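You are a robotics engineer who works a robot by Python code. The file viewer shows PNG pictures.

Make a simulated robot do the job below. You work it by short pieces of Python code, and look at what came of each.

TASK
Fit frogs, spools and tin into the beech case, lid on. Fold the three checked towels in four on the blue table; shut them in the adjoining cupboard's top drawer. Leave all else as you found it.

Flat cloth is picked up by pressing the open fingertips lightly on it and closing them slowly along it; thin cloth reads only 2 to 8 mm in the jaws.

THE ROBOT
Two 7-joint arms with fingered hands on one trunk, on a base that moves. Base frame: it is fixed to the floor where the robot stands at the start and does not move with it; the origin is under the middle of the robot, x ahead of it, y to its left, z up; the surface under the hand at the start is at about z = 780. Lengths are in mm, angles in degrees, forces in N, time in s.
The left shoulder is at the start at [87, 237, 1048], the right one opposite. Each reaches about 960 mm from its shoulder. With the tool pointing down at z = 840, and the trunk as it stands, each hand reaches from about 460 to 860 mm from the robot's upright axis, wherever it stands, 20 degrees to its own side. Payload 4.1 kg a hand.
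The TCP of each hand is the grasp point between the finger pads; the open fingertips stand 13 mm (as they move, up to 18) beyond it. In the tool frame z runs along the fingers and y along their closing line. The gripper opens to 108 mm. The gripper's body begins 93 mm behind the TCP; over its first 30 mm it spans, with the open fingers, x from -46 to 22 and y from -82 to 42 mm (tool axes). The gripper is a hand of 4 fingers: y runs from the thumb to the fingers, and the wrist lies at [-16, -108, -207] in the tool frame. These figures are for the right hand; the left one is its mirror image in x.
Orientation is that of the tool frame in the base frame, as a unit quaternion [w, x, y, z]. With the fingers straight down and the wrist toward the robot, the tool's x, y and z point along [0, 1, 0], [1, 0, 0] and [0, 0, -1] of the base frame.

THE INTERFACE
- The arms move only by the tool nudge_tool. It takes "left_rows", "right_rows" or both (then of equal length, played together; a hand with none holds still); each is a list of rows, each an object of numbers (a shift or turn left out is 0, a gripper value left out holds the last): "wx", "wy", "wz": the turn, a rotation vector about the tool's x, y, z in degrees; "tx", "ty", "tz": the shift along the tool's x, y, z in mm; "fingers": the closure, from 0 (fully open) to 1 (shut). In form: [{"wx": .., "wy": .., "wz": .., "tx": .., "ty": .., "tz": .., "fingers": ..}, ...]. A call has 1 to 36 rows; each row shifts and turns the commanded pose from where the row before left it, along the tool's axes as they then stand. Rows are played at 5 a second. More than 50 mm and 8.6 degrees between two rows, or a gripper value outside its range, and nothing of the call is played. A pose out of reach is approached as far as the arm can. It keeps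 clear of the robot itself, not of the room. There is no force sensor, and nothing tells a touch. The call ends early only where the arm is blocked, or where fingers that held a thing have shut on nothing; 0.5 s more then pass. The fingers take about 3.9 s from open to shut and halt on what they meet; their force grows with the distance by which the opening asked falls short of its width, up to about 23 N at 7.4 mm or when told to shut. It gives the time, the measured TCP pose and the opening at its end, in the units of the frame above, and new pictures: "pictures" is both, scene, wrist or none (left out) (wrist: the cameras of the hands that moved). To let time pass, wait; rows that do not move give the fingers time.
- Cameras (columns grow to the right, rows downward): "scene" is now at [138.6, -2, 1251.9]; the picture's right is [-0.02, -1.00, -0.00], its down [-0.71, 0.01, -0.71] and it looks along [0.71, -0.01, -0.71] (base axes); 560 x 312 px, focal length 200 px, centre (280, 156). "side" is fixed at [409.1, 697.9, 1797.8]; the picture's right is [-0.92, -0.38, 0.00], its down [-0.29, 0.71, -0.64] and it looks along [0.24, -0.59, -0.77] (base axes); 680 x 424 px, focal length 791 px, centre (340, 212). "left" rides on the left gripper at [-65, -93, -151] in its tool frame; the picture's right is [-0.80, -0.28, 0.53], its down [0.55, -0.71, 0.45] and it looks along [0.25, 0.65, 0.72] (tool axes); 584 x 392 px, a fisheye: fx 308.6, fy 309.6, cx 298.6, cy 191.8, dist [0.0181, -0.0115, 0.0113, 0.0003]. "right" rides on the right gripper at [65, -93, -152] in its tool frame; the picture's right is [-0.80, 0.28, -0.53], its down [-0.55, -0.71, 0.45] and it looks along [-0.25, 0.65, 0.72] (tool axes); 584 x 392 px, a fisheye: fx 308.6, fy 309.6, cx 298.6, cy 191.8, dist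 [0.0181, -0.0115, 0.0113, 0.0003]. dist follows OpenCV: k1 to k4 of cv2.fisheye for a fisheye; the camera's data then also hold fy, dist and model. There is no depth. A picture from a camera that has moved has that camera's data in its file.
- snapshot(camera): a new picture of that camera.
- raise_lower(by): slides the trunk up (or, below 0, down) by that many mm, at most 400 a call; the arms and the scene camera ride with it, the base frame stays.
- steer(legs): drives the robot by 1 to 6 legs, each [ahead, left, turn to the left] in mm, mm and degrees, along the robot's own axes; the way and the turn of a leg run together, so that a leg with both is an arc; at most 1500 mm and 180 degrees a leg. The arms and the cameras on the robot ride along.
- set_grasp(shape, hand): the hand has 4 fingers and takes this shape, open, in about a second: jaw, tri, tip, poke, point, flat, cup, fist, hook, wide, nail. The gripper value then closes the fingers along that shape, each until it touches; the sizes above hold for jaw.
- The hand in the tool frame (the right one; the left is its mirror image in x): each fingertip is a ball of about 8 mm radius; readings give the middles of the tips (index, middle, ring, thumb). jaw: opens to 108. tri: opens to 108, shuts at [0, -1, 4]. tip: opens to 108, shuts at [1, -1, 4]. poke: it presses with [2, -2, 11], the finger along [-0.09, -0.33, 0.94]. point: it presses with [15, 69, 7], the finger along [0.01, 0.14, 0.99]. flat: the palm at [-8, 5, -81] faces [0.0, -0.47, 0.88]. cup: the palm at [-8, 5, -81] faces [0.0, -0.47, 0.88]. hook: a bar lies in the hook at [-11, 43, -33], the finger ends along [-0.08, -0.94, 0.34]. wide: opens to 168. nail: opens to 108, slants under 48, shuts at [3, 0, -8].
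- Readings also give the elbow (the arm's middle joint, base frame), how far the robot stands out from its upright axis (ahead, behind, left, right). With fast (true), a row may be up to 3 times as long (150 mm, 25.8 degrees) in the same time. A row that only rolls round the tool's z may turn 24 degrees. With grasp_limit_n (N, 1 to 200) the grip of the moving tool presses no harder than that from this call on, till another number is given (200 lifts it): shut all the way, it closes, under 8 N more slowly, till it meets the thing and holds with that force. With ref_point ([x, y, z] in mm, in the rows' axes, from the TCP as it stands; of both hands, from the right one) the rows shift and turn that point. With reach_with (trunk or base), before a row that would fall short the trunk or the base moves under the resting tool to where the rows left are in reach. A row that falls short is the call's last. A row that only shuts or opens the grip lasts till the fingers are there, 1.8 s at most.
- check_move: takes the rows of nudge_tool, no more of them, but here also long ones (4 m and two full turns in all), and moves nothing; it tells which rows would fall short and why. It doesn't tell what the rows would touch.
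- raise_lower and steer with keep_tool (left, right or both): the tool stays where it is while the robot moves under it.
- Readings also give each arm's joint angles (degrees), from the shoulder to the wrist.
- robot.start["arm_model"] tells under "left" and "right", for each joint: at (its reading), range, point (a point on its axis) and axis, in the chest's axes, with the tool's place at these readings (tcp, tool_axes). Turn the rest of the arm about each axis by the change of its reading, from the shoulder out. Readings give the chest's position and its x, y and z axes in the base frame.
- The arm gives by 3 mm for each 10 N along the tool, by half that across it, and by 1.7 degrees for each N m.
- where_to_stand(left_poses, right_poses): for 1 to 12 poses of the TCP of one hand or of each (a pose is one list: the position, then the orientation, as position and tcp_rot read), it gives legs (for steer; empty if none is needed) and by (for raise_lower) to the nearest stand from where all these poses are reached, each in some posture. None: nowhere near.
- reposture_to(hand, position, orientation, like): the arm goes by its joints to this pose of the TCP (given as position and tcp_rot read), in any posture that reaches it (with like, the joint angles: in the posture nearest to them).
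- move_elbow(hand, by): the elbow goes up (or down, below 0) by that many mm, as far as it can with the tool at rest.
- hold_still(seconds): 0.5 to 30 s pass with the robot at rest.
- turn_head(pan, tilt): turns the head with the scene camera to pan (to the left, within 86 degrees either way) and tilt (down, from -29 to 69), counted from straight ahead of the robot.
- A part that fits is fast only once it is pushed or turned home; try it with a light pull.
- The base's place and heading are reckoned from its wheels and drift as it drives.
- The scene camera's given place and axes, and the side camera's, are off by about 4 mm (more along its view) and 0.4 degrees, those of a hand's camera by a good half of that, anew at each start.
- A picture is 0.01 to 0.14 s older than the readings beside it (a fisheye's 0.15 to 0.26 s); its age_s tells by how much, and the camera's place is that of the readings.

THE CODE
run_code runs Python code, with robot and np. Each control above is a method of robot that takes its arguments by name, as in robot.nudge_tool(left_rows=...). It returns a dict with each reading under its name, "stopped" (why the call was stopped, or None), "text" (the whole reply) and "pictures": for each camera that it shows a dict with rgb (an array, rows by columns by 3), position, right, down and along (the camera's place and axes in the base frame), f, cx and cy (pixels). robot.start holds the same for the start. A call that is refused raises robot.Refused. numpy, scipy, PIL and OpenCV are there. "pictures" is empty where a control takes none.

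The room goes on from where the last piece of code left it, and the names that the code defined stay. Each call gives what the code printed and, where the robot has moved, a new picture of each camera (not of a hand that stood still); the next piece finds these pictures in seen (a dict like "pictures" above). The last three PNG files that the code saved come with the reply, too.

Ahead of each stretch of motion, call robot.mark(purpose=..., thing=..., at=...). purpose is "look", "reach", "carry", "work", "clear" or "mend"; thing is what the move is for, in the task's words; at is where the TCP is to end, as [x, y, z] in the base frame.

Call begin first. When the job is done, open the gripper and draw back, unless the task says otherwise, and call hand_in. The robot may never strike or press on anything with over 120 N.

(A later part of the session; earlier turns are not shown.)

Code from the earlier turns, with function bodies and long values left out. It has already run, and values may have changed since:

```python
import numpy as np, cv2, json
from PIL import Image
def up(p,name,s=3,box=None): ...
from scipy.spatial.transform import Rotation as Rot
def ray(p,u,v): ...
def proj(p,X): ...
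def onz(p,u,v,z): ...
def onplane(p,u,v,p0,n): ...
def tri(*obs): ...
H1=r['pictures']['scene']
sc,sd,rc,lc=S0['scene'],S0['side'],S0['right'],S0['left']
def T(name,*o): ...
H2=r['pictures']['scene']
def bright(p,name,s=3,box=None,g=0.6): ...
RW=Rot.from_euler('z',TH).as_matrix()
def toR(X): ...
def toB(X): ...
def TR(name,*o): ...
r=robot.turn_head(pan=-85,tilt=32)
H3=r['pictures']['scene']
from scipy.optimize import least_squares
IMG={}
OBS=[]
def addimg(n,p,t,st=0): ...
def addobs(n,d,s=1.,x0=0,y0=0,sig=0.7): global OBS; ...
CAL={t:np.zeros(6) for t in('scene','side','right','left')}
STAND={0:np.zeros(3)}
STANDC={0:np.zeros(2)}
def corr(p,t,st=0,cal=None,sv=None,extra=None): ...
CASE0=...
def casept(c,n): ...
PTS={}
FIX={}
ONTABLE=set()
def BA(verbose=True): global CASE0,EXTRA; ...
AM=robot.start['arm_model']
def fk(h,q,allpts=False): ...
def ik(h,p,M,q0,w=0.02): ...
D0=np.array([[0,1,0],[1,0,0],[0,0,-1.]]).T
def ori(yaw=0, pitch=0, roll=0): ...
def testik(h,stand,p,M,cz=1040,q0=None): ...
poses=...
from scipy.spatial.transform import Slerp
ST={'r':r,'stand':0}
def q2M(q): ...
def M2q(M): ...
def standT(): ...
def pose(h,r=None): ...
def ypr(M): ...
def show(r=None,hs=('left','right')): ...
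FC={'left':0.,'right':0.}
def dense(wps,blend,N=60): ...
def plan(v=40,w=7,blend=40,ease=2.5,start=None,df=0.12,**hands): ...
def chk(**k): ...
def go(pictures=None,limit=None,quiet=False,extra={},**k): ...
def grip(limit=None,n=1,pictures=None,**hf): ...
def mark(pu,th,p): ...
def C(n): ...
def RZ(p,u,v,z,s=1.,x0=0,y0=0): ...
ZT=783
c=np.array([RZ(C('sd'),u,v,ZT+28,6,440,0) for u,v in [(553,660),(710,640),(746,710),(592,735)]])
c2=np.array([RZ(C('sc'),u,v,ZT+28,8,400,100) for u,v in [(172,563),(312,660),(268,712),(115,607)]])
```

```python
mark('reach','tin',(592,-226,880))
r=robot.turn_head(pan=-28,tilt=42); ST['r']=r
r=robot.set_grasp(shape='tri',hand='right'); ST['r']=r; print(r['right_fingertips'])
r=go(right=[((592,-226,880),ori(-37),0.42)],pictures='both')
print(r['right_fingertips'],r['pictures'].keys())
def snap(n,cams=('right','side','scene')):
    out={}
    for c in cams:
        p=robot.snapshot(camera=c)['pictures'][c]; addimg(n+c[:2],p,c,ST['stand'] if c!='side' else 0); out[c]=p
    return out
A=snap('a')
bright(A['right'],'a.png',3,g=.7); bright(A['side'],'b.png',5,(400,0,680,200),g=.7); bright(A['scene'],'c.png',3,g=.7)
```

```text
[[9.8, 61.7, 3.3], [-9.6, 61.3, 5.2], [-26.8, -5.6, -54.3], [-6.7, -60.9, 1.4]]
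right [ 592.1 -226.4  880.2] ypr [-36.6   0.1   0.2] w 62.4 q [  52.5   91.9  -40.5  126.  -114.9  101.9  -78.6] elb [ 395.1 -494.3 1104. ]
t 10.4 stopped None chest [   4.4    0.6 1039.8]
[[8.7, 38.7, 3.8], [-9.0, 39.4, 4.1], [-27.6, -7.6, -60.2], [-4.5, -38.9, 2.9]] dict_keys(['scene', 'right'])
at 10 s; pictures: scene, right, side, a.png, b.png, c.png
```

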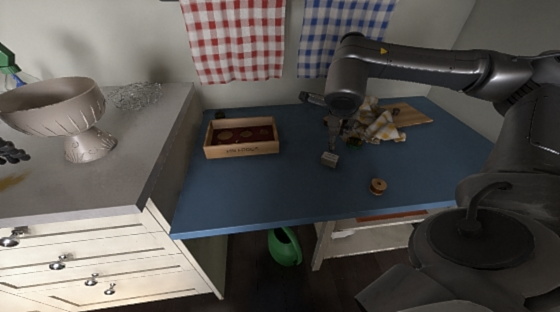

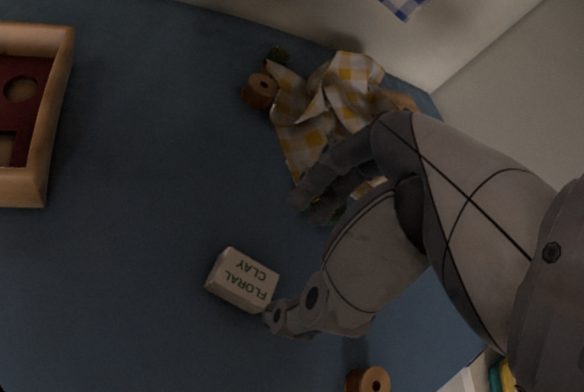

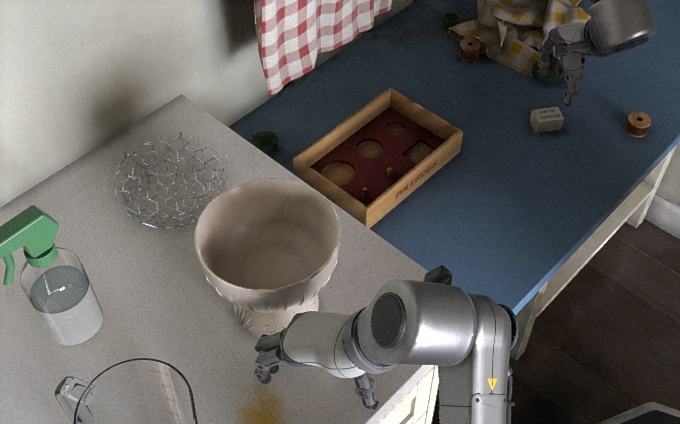

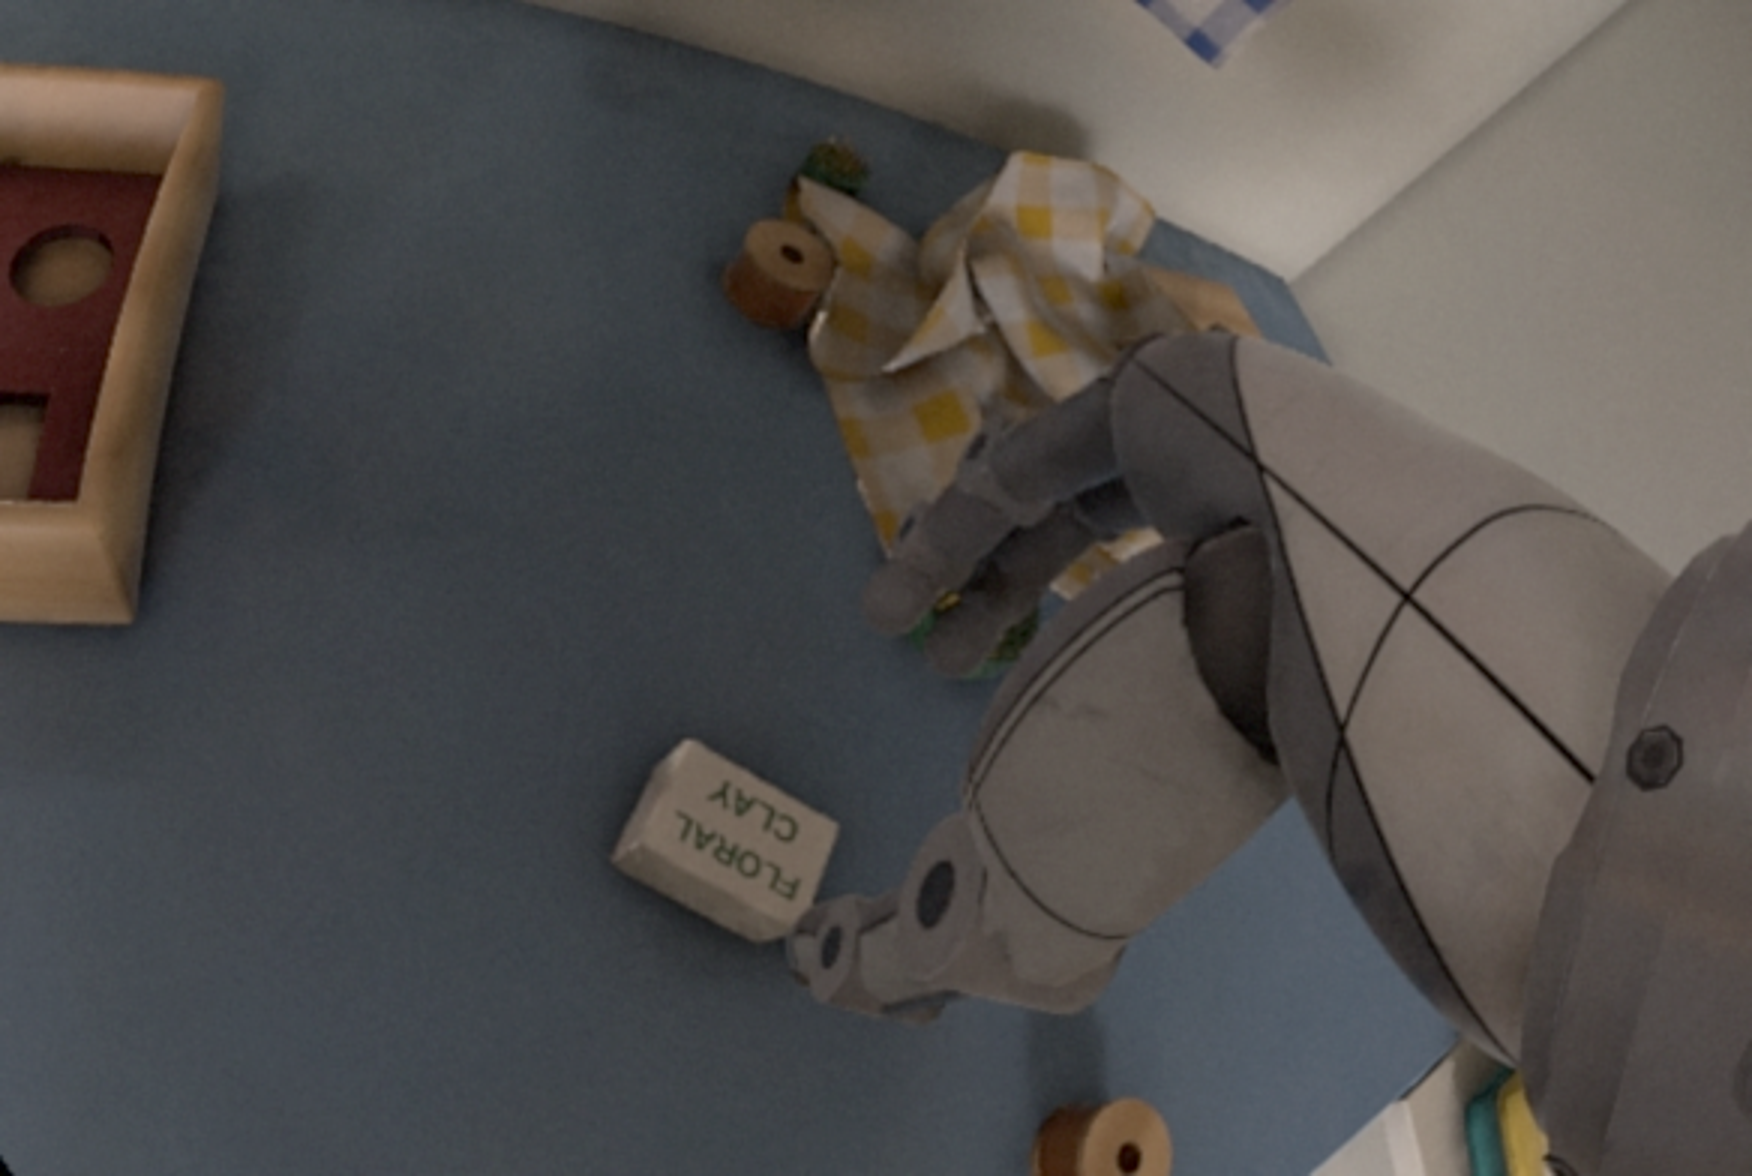

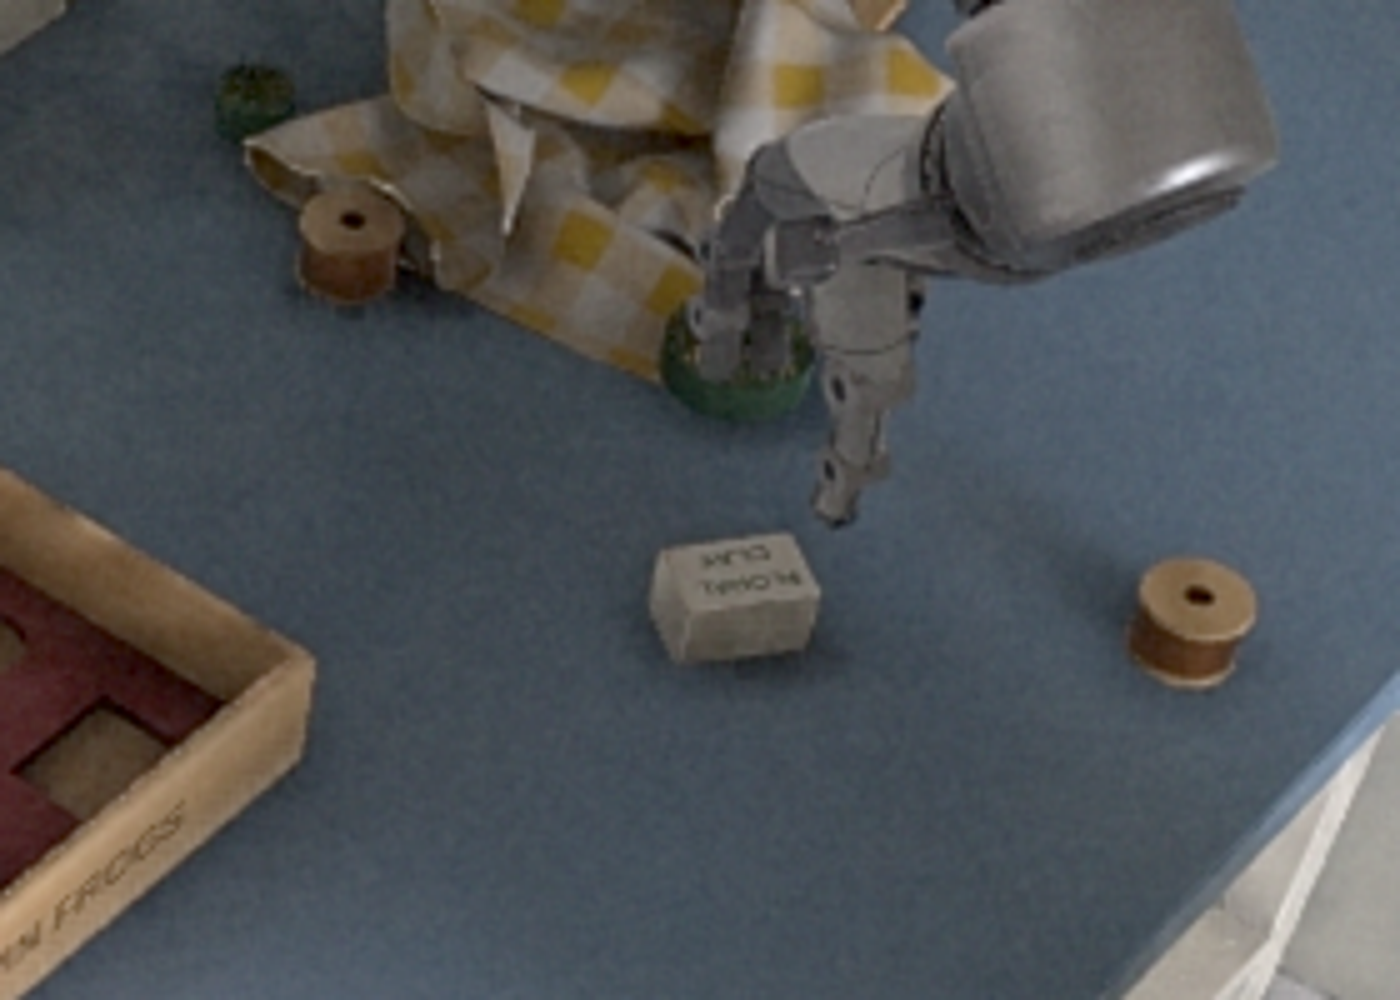

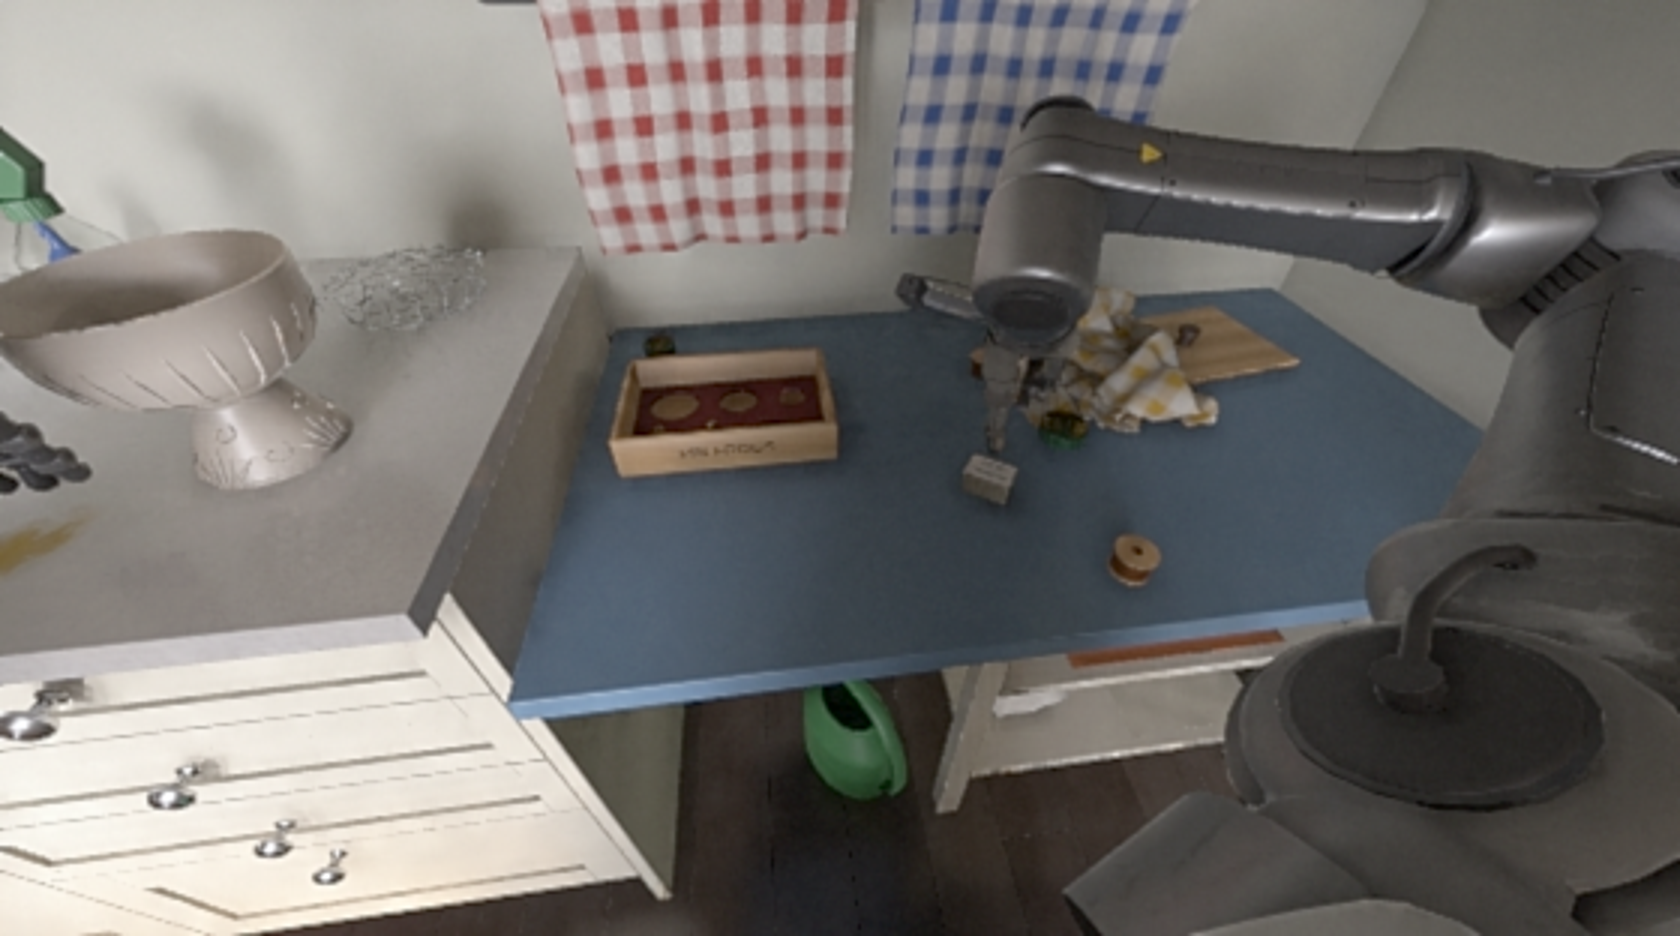

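```python
addobs('ari',dict(BRt=(222,82),FRb=(131,623),BRi=(161,176),small=(62,266),rBR=(48,394),spool2=(792,254),spool1=(1129,1158),tA=(688,739),tB=(839,824),tD=(640,840),tDb=(612,858),tCb=(758,942),blueBL=(1215,67),tabBR=(1284,279)),3,sig=.5)
addobs('sd',dict(spool2=(351,220),spool1=(1198,595),tA=(662,548),tB=(792,533),tC=(822,592),tD=(693,613),tDb=(677,662),tCb=(805,649)),5,400,0)
addobs('asc',dict(BLt=(628,361),BRt=(820,349),FLt=(609,438),FRt=(838,422),FLb=(621,477),FRb=(836,458),big=(674,406),mid=(738,401),small=(791,396),spool1=(1136,550),tabFL=(509,701),tabBR=(1273,288),cntFR=(409,614),cntBR=(580,247),redBL=(604,253),redBR=(846,232),blueBL=(892,233),tA=(974,453),tB=(1019,467),tC=(1008,486),tD=(963,472)),3)
addobs('sc',dict(blueBL=(1249,234)),3);addobs('H1',dict(blueBL=(701,448)),3);addobs('H3',dict(blueBL=(62,501),tabBR=(598,376),FRb=(158,830),BRt=(27,708)),3)
ONTABLE|={'tDb','tCb','tabBR','tabFL'}
BA()
def overlay(p,pts,name,s=3,box=None,g=.7,lines=(),col=(0,255,0)):
    a=(np.asarray(p['rgb']).astype(float)/255)**g*255
    x0,y0=(box[0],box[1]) if box else (0,0)
    if box: a=a[box[1]:box[3],box[0]:box[2]]
    a=np.ascontiguousarray(cv2.resize(a.astype(np.uint8),None,fx=s,fy=s,interpolation=cv2.INTER_CUBIC))
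    for X in pts:
        u=(proj(p,toB(X))-[x0,y0])*s
        if np.all(np.abs(u)<1e4): cv2.circle(a,(int(u[0]),int(u[1])),3,col,-1)
    for L in lines:
        u=(proj(p,toB(np.array(L)))-[x0,y0])*s
        for k in range(len(u)): 
            if np.all(np.abs(u[k])<1e4): cv2.circle(a,(int(u[k,0]),int(u[k,1])),1,col,-1)
    Image.fromarray(a).save(name)
def tips(h):
    p,M=pose(h); return np.array(ST['r'][h+'_fingertips'])@M.T+p
def circ(c,r,n=48): t=np.linspace(0,2*np.pi,n,endpoint=False); return np.array(c,float)+np.c_[r*np.cos(t),r*np.sin(t),0*t]
def poly(P_,n=12): P_=np.array(P_,float); return np.concatenate([np.linspace(P_[i],P_[(i+1)%len(P_)],n) for i in range(len(P_))])
overlay(C('ari'),tips('right'),'a.png',6,(180,140,400,360))
overlay(corr(A['side'],'side'),tips('right'),'b.png',8,(510,20,640,150))
```

```text
cal {'scene': array([ 2.51,  0.95,  5.13, -0.14,  0.27,  0.24]), 'side': array([-0.91,  0.15,  1.21,  0.09, -0.54, -0.09]), 'right': array([ 0.14, -0.27, -1.94,  0.21,  0.01,  0.04]), 'left': array([0., 0., 0., 0., 0., 0.])} stand {0: array([0., 0., 0.])}
{'x': 751.8, 'y': 57.6, 'yaw': -0.3, 'z': 783.4, 'L': 247.9, 'W': 167.2, 'H': 50.5, 'wall': 9.0, 'felt': 13.4, 'bx': 29.8, 'by': 69.2, 'mx': 30.0, 'my': -11.1, 'sx': 30.3, 'sy': -80.5, 'p1x': -38.9, 'p1y': 79.4, 'p2x': -39.0, 'p2y': 16.3, 'ph': 33.1, 'rx0': -55.5, 'rx1': -20.2, 'ry0': -38.6, 'ry1': -89.7}
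{'blueBL': array([1224.4, -275. ,  811.9]), 'cntBR': array([1022. ,  253.9,  911. ]), 'cntFR': array([404.1, 254.8, 914.6]), 'redBL': array([874.6, 187.1, 957.1]), 'redBR': array([ 873.8, -105.8,  967.8]), 'spool1': array([ 467.2, -328.9,  809.6]), 'spool2': array([ 821.2, -294.5,  809.8]), 'tA': array([ 621.2, -215.2,  813. ]), 'tB': array([ 593.6, -257.1,  809.8]), 'tC': array([ 566.6, -236.3,  811.6]), 'tCb': array([ 566.8, -236.5,  783.4]), 'tD': array([ 596.3, -198. ,  809.3]), 'tDb': array([ 596.9, -198. ,  783.4]), 'tabBR': array([1014.6, -880.7,  783.3]), 'tabFL': array([405.4, 235.6, 783.4])}
bad [('rc', 'cntBR', array([ 4. , -0.2])), ('ari', 'BRi', array([8.6, 1.6])), ('ari', 'blueBL', array([-182.9,  -67.9])), ('asc', 'FLt', array([0.3, 1.5])), ('asc', 'blueBL', array([5.1, 2.8])), ('sc', 'blueBL', array([-0. ,  5.2])), ('H1', 'blueBL', array([ 7.6, -0.4])), ('H3', 'blueBL', array([26.3, -3.9]))] cost 925.7169213526913 122
at 10 s; pictures: a.png, b.png
```

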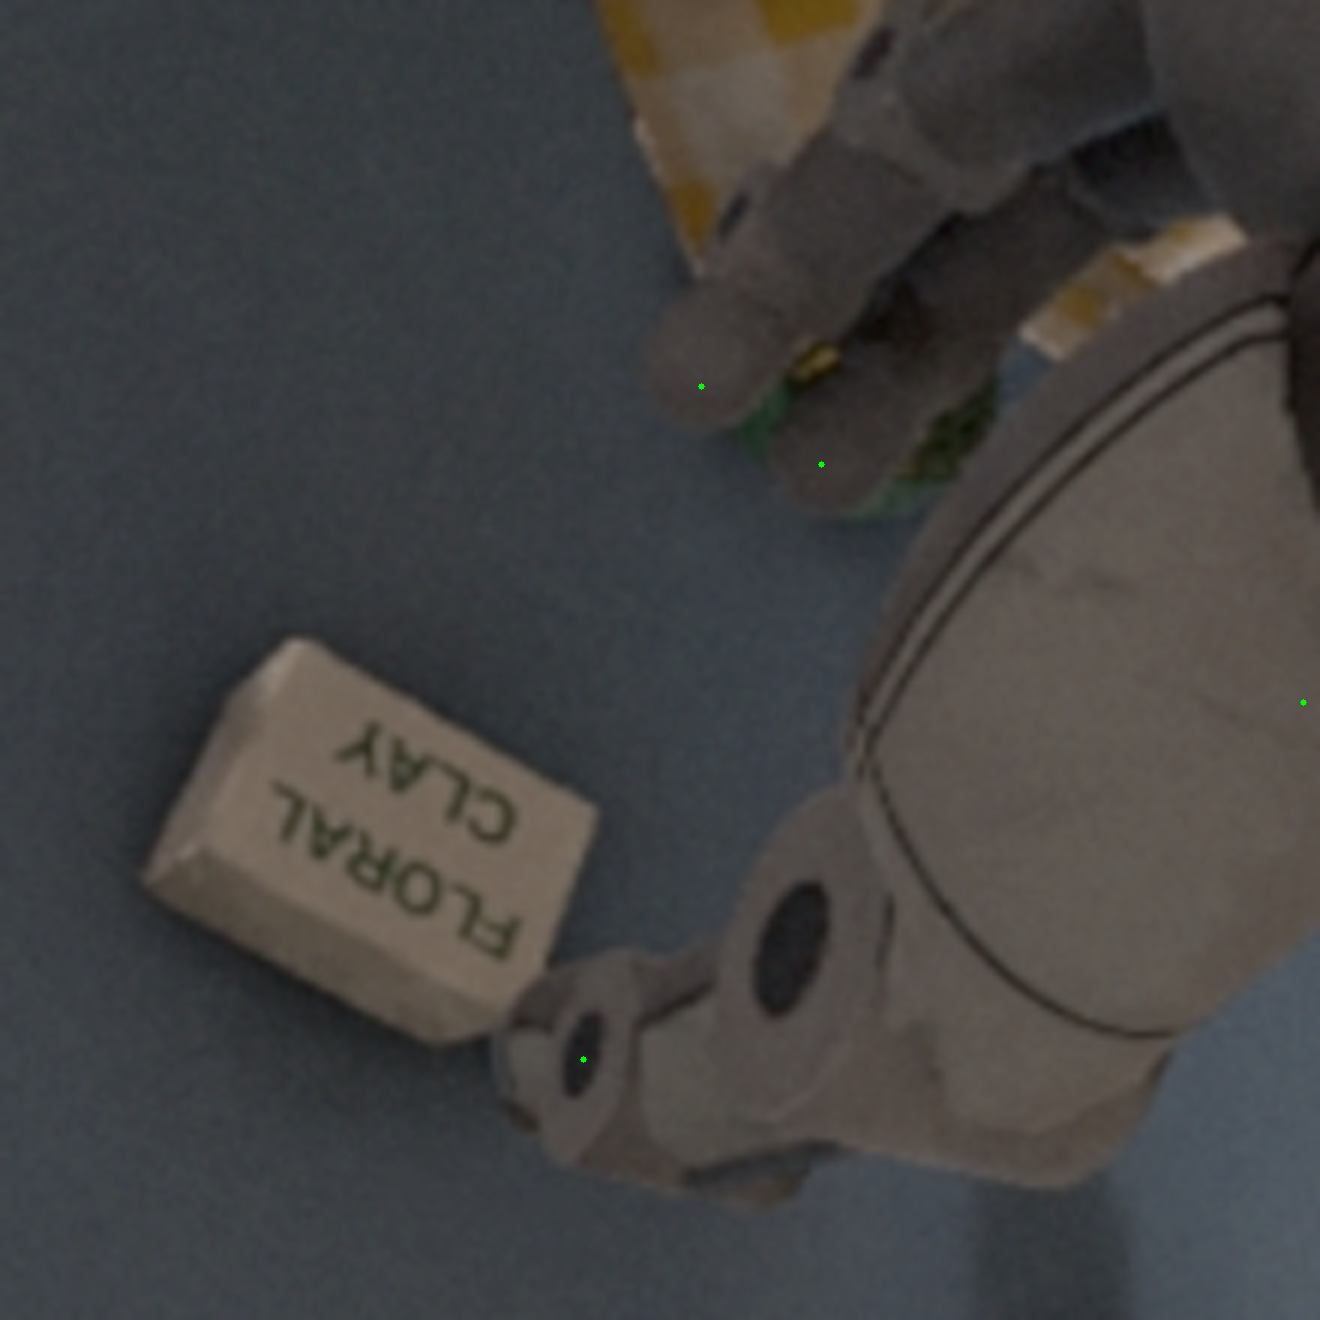

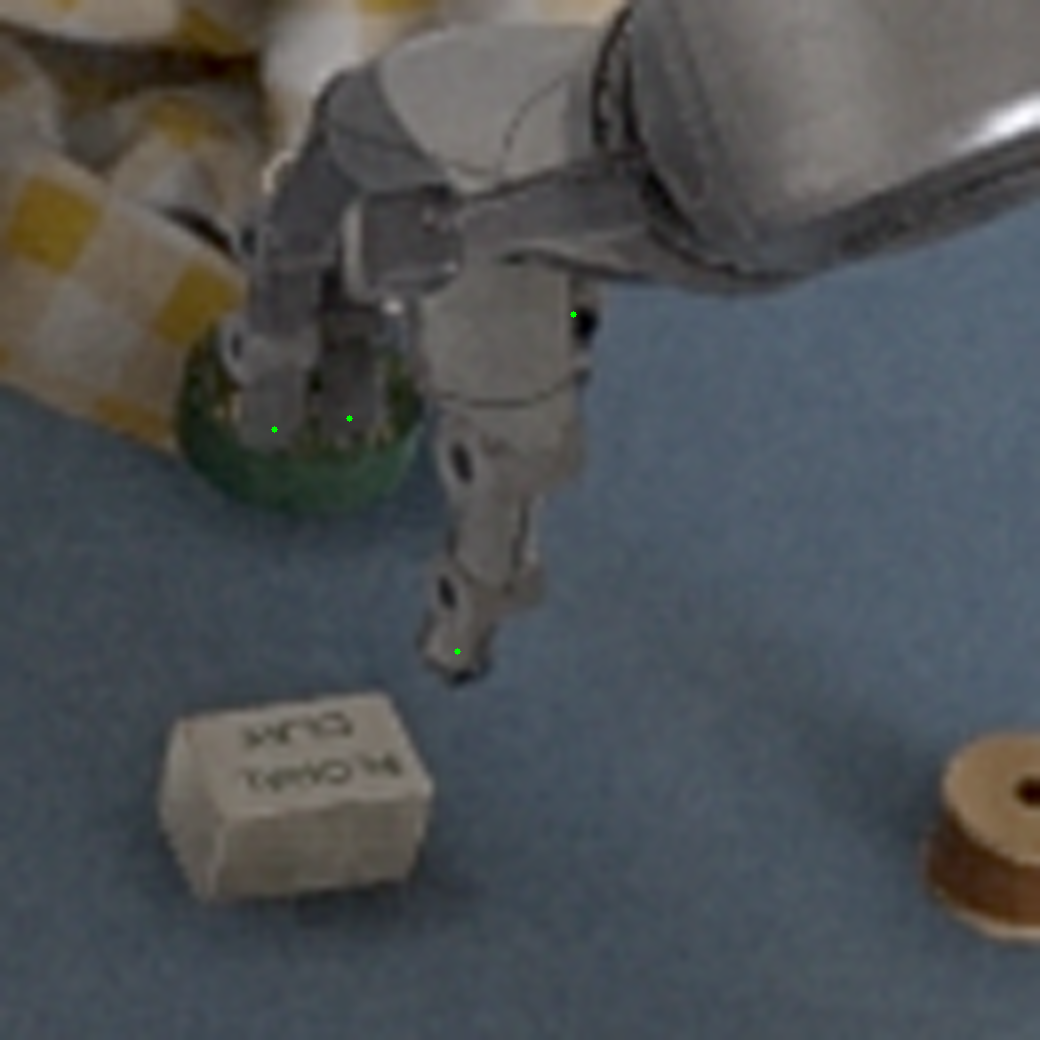

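```python
OBS=[o for o in OBS if not(o[0]=='ari' and o[1] in('blueBL','BRi'))]; PTS.pop('blueBL')
tp=tips('right')
FIX.update(a_i=toB(tp[0]),a_m=toB(tp[1]),a_t=toB(tp[3]))
addobs('ari',dict(a_i=(712,362),a_m=(832,452)),6,180,140,sig=1.5)
addobs('sd',dict(a_i=(272,422),a_m=(352,412),a_t=(455,655)),8,510,20,sig=.8)
BA()
p,M=pose('right')
for n,(a,b) in dict(thDIP=((585,1050),(447,592)),thIP=((790,950),(461,462)),iDIP=((735,210),(237,345)),iPIP=((872,55),(248,238))).items():
    X,e=tri((C('ari'),a[0]/6+180,a[1]/6+140),(C('sd'),b[0]/8+510,b[1]/8+20)); print(n,M.T@(toR(X)-p),e)
```

```text
cal {'scene': array([ 3.62,  1.99,  6.29, -0.14,  0.17,  0.2 ]), 'side': array([-1.15,  0.13,  1.55,  0.05, -0.52, -0.08]), 'right': array([-0.58,  0.22, -1.41,  0.11,  0.02,  0.11]), 'left': array([ 0.,  0., -0.,  0., -0.,  0.])} stand {0: array([0., 0., 0.])}
{'x': 750.8, 'y': 57.5, 'yaw': -0.4, 'z': 782.6, 'L': 247.8, 'W': 166.3, 'H': 50.6, 'wall': 6.4, 'felt': 11.8, 'bx': 31.2, 'by': 69.7, 'mx': 31.4, 'my': -10.9, 'sx': 31.9, 'sy': -80.2, 'p1x': -38.5, 'p1y': 79.6, 'p2x': -38.5, 'p2y': 16.5, 'ph': 32.9, 'rx0': -54.4, 'rx1': -18.8, 'ry0': -38.6, 'ry1': -89.5}
{'blueBL': array([ 877.9, -165.6,  964.4]), 'cntBR': array([1021.5,  254.1,  909.7]), 'cntFR': array([403.4, 254.1, 913.8]), 'redBL': array([874.3, 187.1, 955.9]), 'redBR': array([ 873.1, -105.5,  966.8]), 'spool1': array([ 466.4, -327.7,  809.2]), 'spool2': array([ 820.6, -294.9,  808.1]), 'tA': array([ 620.2, -214.5,  812.6]), 'tB': array([ 592.5, -256. ,  809.6]), 'tC': array([ 565.7, -235.6,  811.2]), 'tCb': array([ 565.9, -235.8,  782.6]), 'tD': array([ 595.4, -197.4,  808.8]), 'tDb': array([ 596. , -197.5,  782.7]), 'tabBR': array([1009.7, -876.3,  782.6]), 'tabFL': array([404.8, 235.1, 782.6])}
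bad [('rc', 'cntBR', array([ 3.7, -0.3])), ('sc', 'spool2', array([1.3, 0.8])), ('ari', 'a_i', array([-0.8,  2.2]))] cost 50.91919354041977 125
thDIP [  7.2 -48.3 -22.5] [0.2, 0.2]
thIP [ 13.4 -50.1 -60.2] [0.2, 0.2]
iDIP [ 20.2  42.  -17.3] [0.1, 0.1]
iPIP [ 20.3  48.4 -40.8] [0.8, 0.8]
at 10 s; pictures: none, as the robot has not moved
```

```python
ZT=782.6
tc=np.mean([toR(PTS[k]) for k in('tA','tB','tC','tD')],0);print(tc)
M=ori(-37,-10); g=np.array([tc[0],tc[1],ZT+17.5])-M[:,2]*3.4
print(g)
chk(right=[(g+[0,0,35],M,.5),(g,),(g+[0,0,70],),((714,-6,880),ori(0,-10)),((714,-6,812),)])
mark('reach','tin',g)
go(right=[(g+[0,0,35],M,.5),(g,)],v=[30,15])
print(tips('right'))
B=snap('b')
grip(right=1,limit=10); 
print(tips('right'))
B2=snap('c')
bright(B['right'],'a.png',5,(180,130,420,360),g=.7);bright(B2['right'],'b.png',5,(180,130,420,360),g=.7);bright(B2['side'],'c.png',8,(500,30,630,160),g=.7)
```

```text
[ 593.4 -225.9  810.6]
[ 593.9 -226.2  803.4]
14 rows: every row is in reach
right fingertips at the last pose, as now bent (base frame): [[706.0, -260.0, 801.0], [700.0, -277.0, 801.0], [660.0, -281.0, 872.0], [630.0, -245.0, 816.0]]
right [ 593.6 -226.2  803.5] ypr [-37.4  -9.8  -0.2] w 53.8 q [  44.3   89.9  -43.4  120.  -113.7   91.4  -79.9] elb [ 394.2 -497.8 1075.1]
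t 12.2 stopped None chest [   4.4    0.5 1039.8]
[[ 625.  -238.5  793.4]
 [ 614.6 -252.9  793.7]
 [ 579.8 -249.7  863.1]
 [ 563.5 -206.5  806.4]]
right w 30.7 [[7.8, 19.7, 4.7], [-8.6, 20.5, 3.0], [-27.1, -7.0, -64.7], [-1.8, -26.3, 3.2]] [ 593.7 -226.2  803.5] None
[[ 613.2 -231.4  795.5]
 [ 604.1 -245.   797.1]
 [ 580.6 -250.2  868.5]
 [ 571.6 -211.6  804.8]]
at 14 s; pictures: scene, right, side, a.png, b.png, c.png
```

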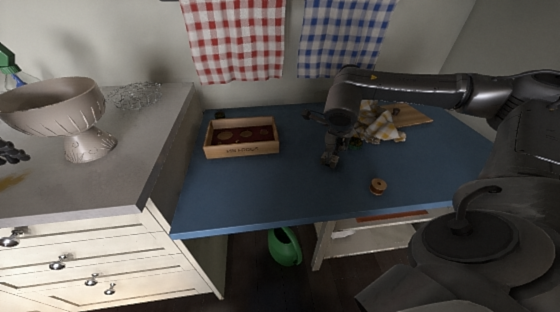

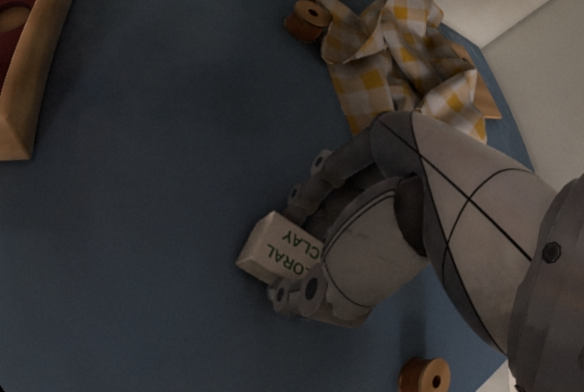

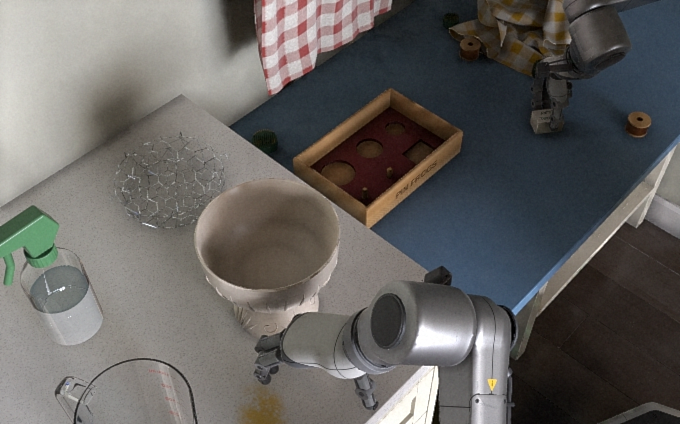

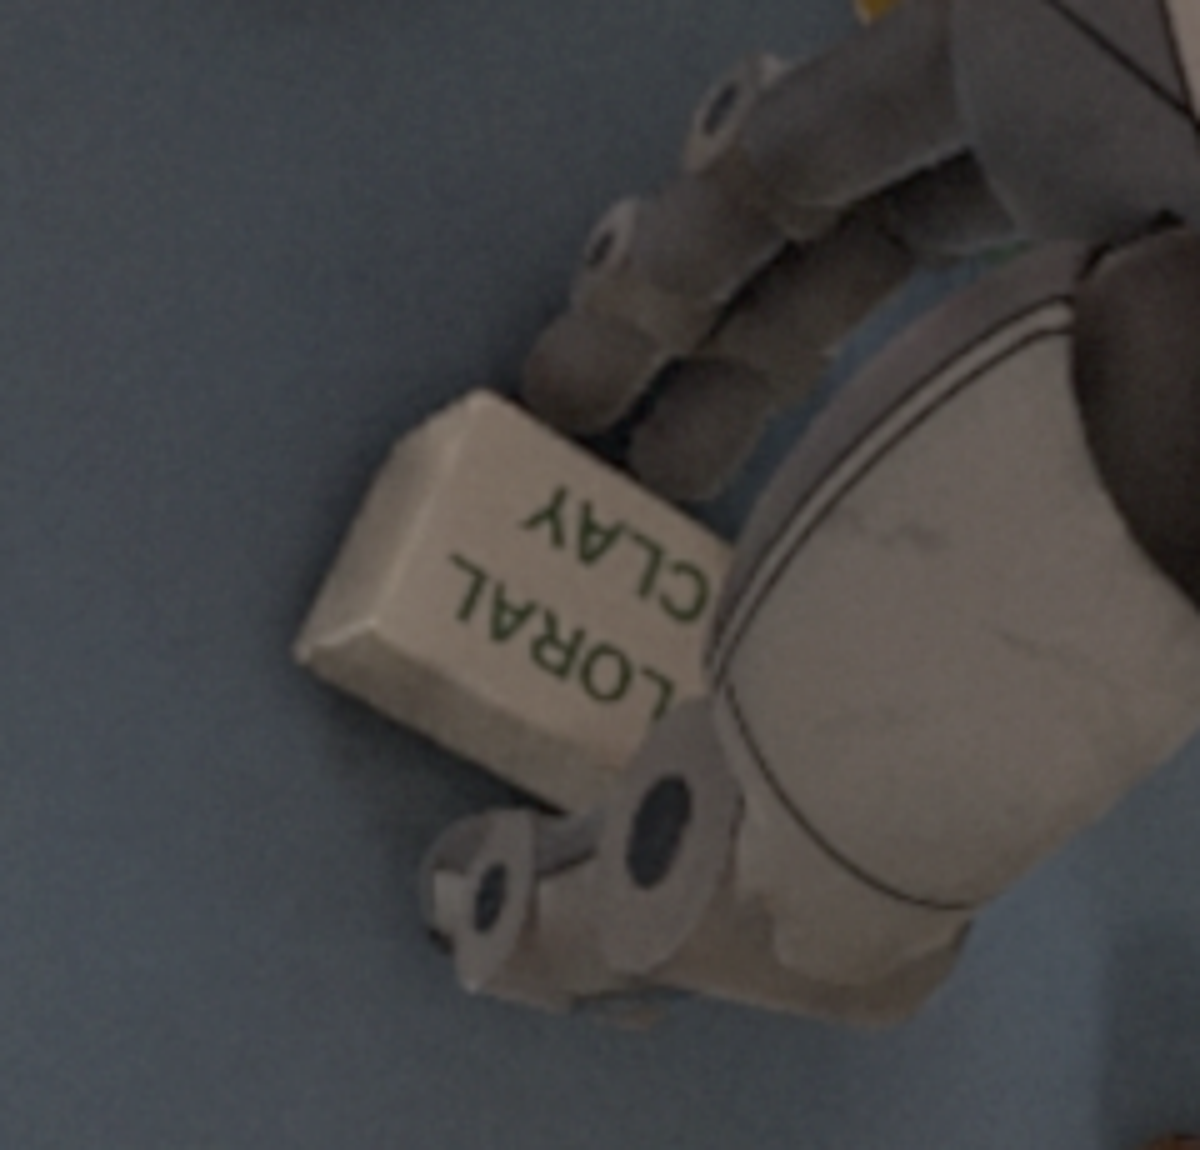

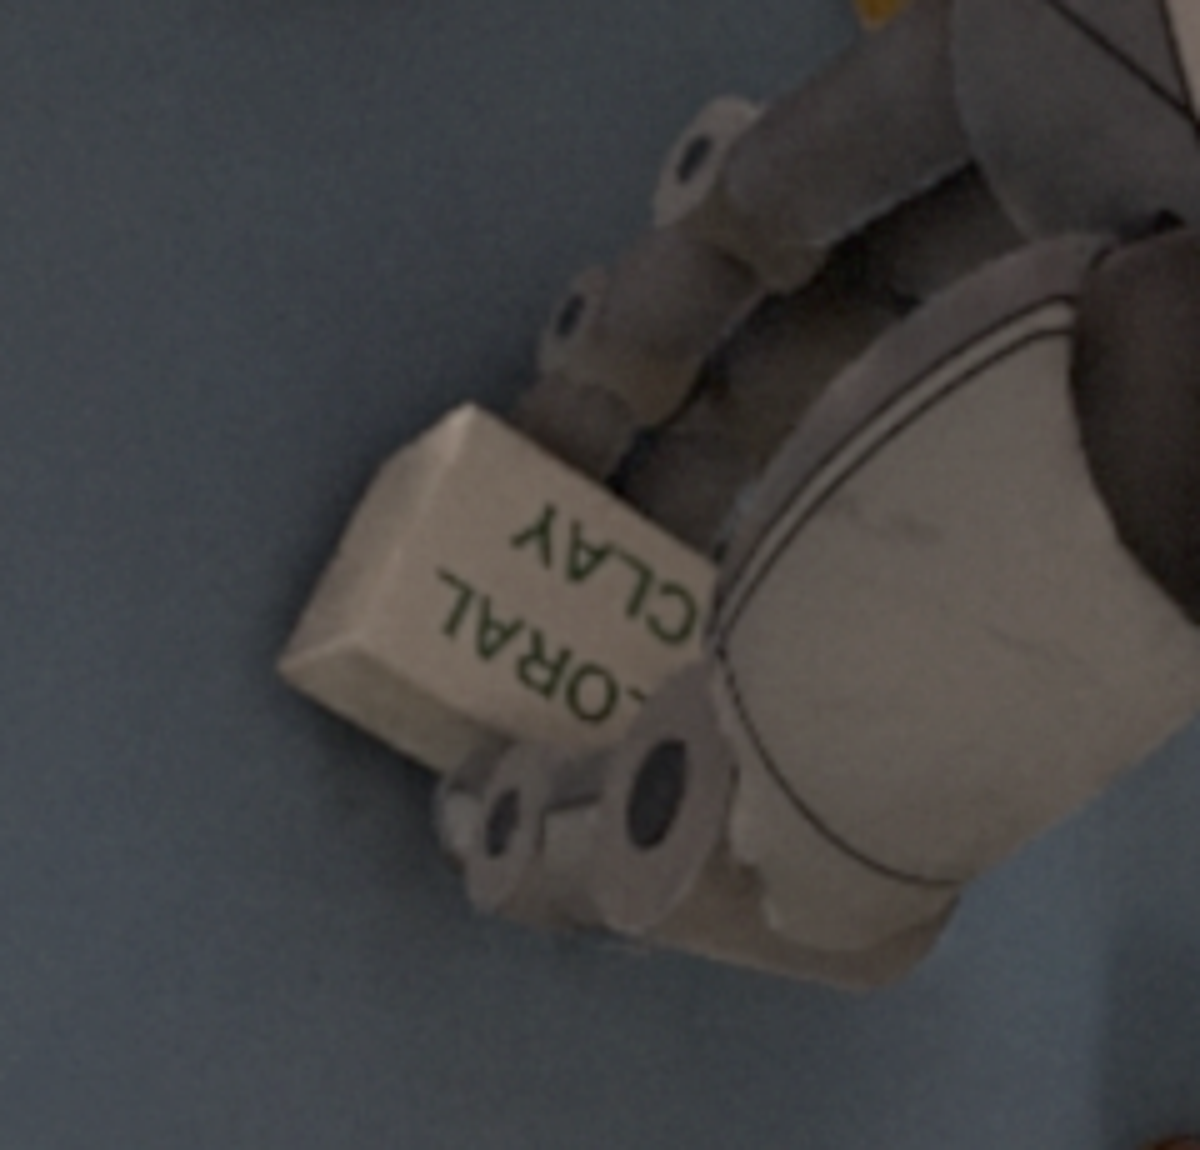

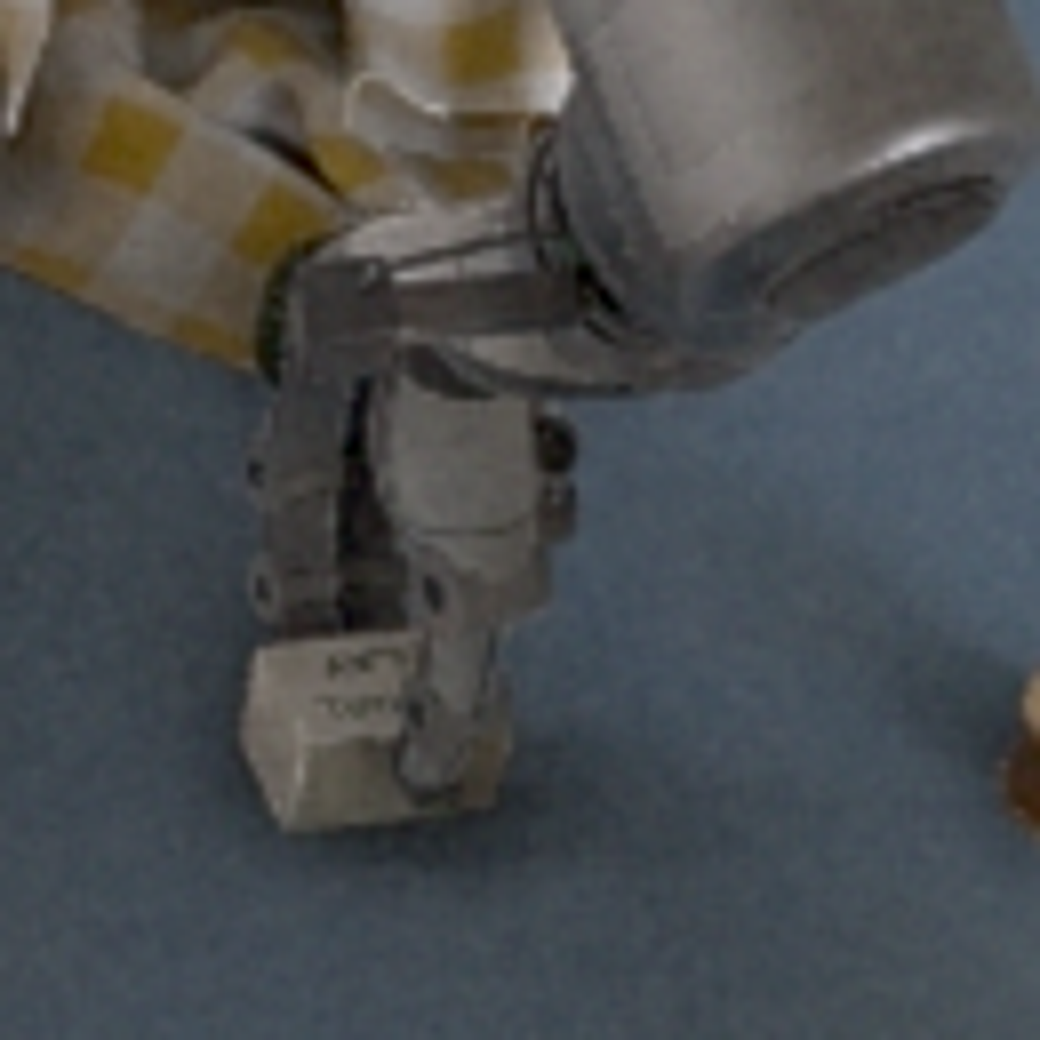

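```python
addobs('bri',dict(tA=(480,390),tD=(373,622),tDb=(294,655)),5,180,130,sig=.5)
BA()
ZT=CASE0['z']
q=C('cri'); H=27.3
a=RZ(q,470,402,ZT+H,5,180,130);d=RZ(q,355,638,ZT+H,5,180,130);db=RZ(q,275,667,ZT,5,180,130);ab=RZ(q,381,463,ZT,5,180,130);e1=RZ(q,718,566,ZT+H,5,180,130);e2=RZ(q,436,770,ZT,5,180,130)
print(a,d,db,ab,e1,e2)
for v in(a-e1,db-e2): print(np.degrees(np.arctan2(v[1],v[0])))
for v in(a-d,ab-db): print(np.degrees(np.arctan2(v[1],v[0])),np.linalg.norm(v))
print(np.linalg.norm(PTS['tA']-PTS['tB']),np.linalg.norm(PTS['tDb']-PTS['tCb']))
p,M=pose('right')
for n,(a_,b) in dict(thDIP=((502,822),(417,715)),thIP=((657,793),(433,592)),iDIP=((570,315),(262,587)),iPIP=((695,158),(255,470))).items():
    X,e=tri((C('cri'),a_[0]/5+180,a_[1]/5+130),(C('sd'),b[0]/8+500,b[1]/8+30)); print(n,M.T@(toR(X)-p),toR(X),e)
```

```text
cal {'scene': array([ 3.73,  2.07,  6.39, -0.14,  0.18,  0.21]), 'side': array([-1.11,  0.12,  1.56,  0.05, -0.52, -0.07]), 'right': array([-0.61,  0.43, -1.09,  0.11,  0.03,  0.11]), 'left': array([-0., -0.,  0.,  0.,  0.,  0.])} stand {0: array([0., 0., 0.])}
{'x': 751.0, 'y': 57.3, 'yaw': -0.4, 'z': 782.4, 'L': 247.9, 'W': 166.3, 'H': 50.6, 'wall': 6.4, 'felt': 11.7, 'bx': 31.2, 'by': 69.7, 'mx': 31.4, 'my': -10.9, 'sx': 31.9, 'sy': -80.2, 'p1x': -38.5, 'p1y': 79.6, 'p2x': -38.5, 'p2y': 16.5, 'ph': 32.8, 'rx0': -54.4, 'rx1': -18.8, 'ry0': -38.6, 'ry1': -89.5}
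{'blueBL': array([ 878.1, -165.8,  964.2]), 'cntBR': array([1021.8,  253.9,  909.4]), 'cntFR': array([403.5, 254.1, 913.5]), 'redBL': array([874.6, 186.9, 955.6]), 'redBR': array([ 873.3, -105.7,  966.6]), 'spool1': array([ 466.5, -328. ,  808.9]), 'spool2': array([ 820.8, -295.1,  807.8]), 'tA': array([ 620.8, -215.1,  811.6]), 'tB': array([ 592.7, -256.4,  809.3]), 'tC': array([ 565.9, -235.9,  810.8]), 'tCb': array([ 566. , -236.1,  782.4]), 'tD': array([ 595.9, -198.2,  807.9]), 'tDb': array([ 595.8, -197.4,  782.5]), 'tabBR': array([1010.2, -877. ,  782.3]), 'tabFL': array([404.9, 235. , 782.4])}
bad [('rc', 'cntBR', array([ 3.7, -0.3])), ('sc', 'spool2', array([1.3, 0.8])), ('ari', 'a_i', array([-0.8,  2.3]))] cost 53.0160037248844 128
[ 620.4 -214.6  809.7] [ 594.6 -195.4  809.7] [ 594.7 -194.7  782.4] [ 619.7 -213.8  782.4] [ 597.  -244.7  809.7] [ 578.6 -213.9  782.4]
52.138046557489794
49.95267679624393
-36.75729400778683 32.127828088468995
-37.43106803292216 31.445053121619512
50.01753121904546 48.804131436585365
thDIP [  8.2 -36.7 -19.7] [ 572.6 -199.8  829.2] [0.2, 0.2]
thIP [ 13.1 -45.  -57.5] [ 574.3 -194.7  867.8] [0.3, 0.3]
iDIP [ 19.7  28.1 -14.1] [ 629.6 -228.8  812.6] [0.1, 0.1]
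iPIP [ 22.6  33.5 -42.1] [ 639.4 -232.7  839.2] [0.3, 0.3]
at 14 s; pictures: none, as the robot has not moved
```

```python
def RZm(a): return Rot.from_euler('z',a,degrees=True).as_matrix()
def hold(h,c,yaw=0):
    p,M=pose(h); return (M.T@(np.array(c,float)-p), M.T@RZm(yaw))
def tcpfor(held,c,yaw):
    M=RZm(yaw)@held[1].T; return np.array(c,float)-M@held[0],M
def objnow(h,held):
    p,M=pose(h); return p+M@held[0],M@held[1]
def cp(n): return toR(casept(CASE0,n))
HT=hold('right',(592.4,-224.0,ZT),-37.5)
rec=(cp('rBL')+cp('rFR'))/2;print(rec)
p1,M1=tcpfor(HT,rec+[0,0,16],CASE0['yaw'])
p0,M0=pose('right')
mark('carry','tin',p1-[0,0,21])
go(right=[(p0+[0,0,75],),(np.r_[p1[:2],p0[2]+80],M1),(p1,)],v=[30,40,20],blend=[35,25])
A=snap('d')
def boxpts(c,R,l,w,h):
    b=np.array([[w/2,l/2,0],[-w/2,l/2,0],[-w/2,-l/2,0],[w/2,-l/2,0]]); return [poly(b@R.T+c),poly((b+[0,0,h])@R.T+c)]
c,R=objnow('right',HT)
overlay(corr(A['right'],'right'),[cp('peg1'),cp('peg2'),cp('mid'),cp('small'),cp('big')],'a.png',6,(170,160,400,360),g=.6,lines=boxpts(c,R,49,32,27.3)+[poly([cp(k) for k in('rBL','rFL','rFR','rBR')])])
bright(A['right'],'b.png',3,g=.6)
bright(A['side'],'c.png',8,(340,60,490,220),g=.6)
```

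```text
[713.9  -6.5 794.1]
right [715.7  -6.6 831.7] ypr [-0.4 -9.8 -0.1] w 28.2 q [  65.5   58.9  -49.4   92.  -120.1   89.2 -117.6] elb [ 521.5 -332.1 1020. ]
t 17.4 stopped None chest [   5.1    1.4 1039.8]
at 17 s; pictures: scene, right, side, a.png, b.png, c.png
```

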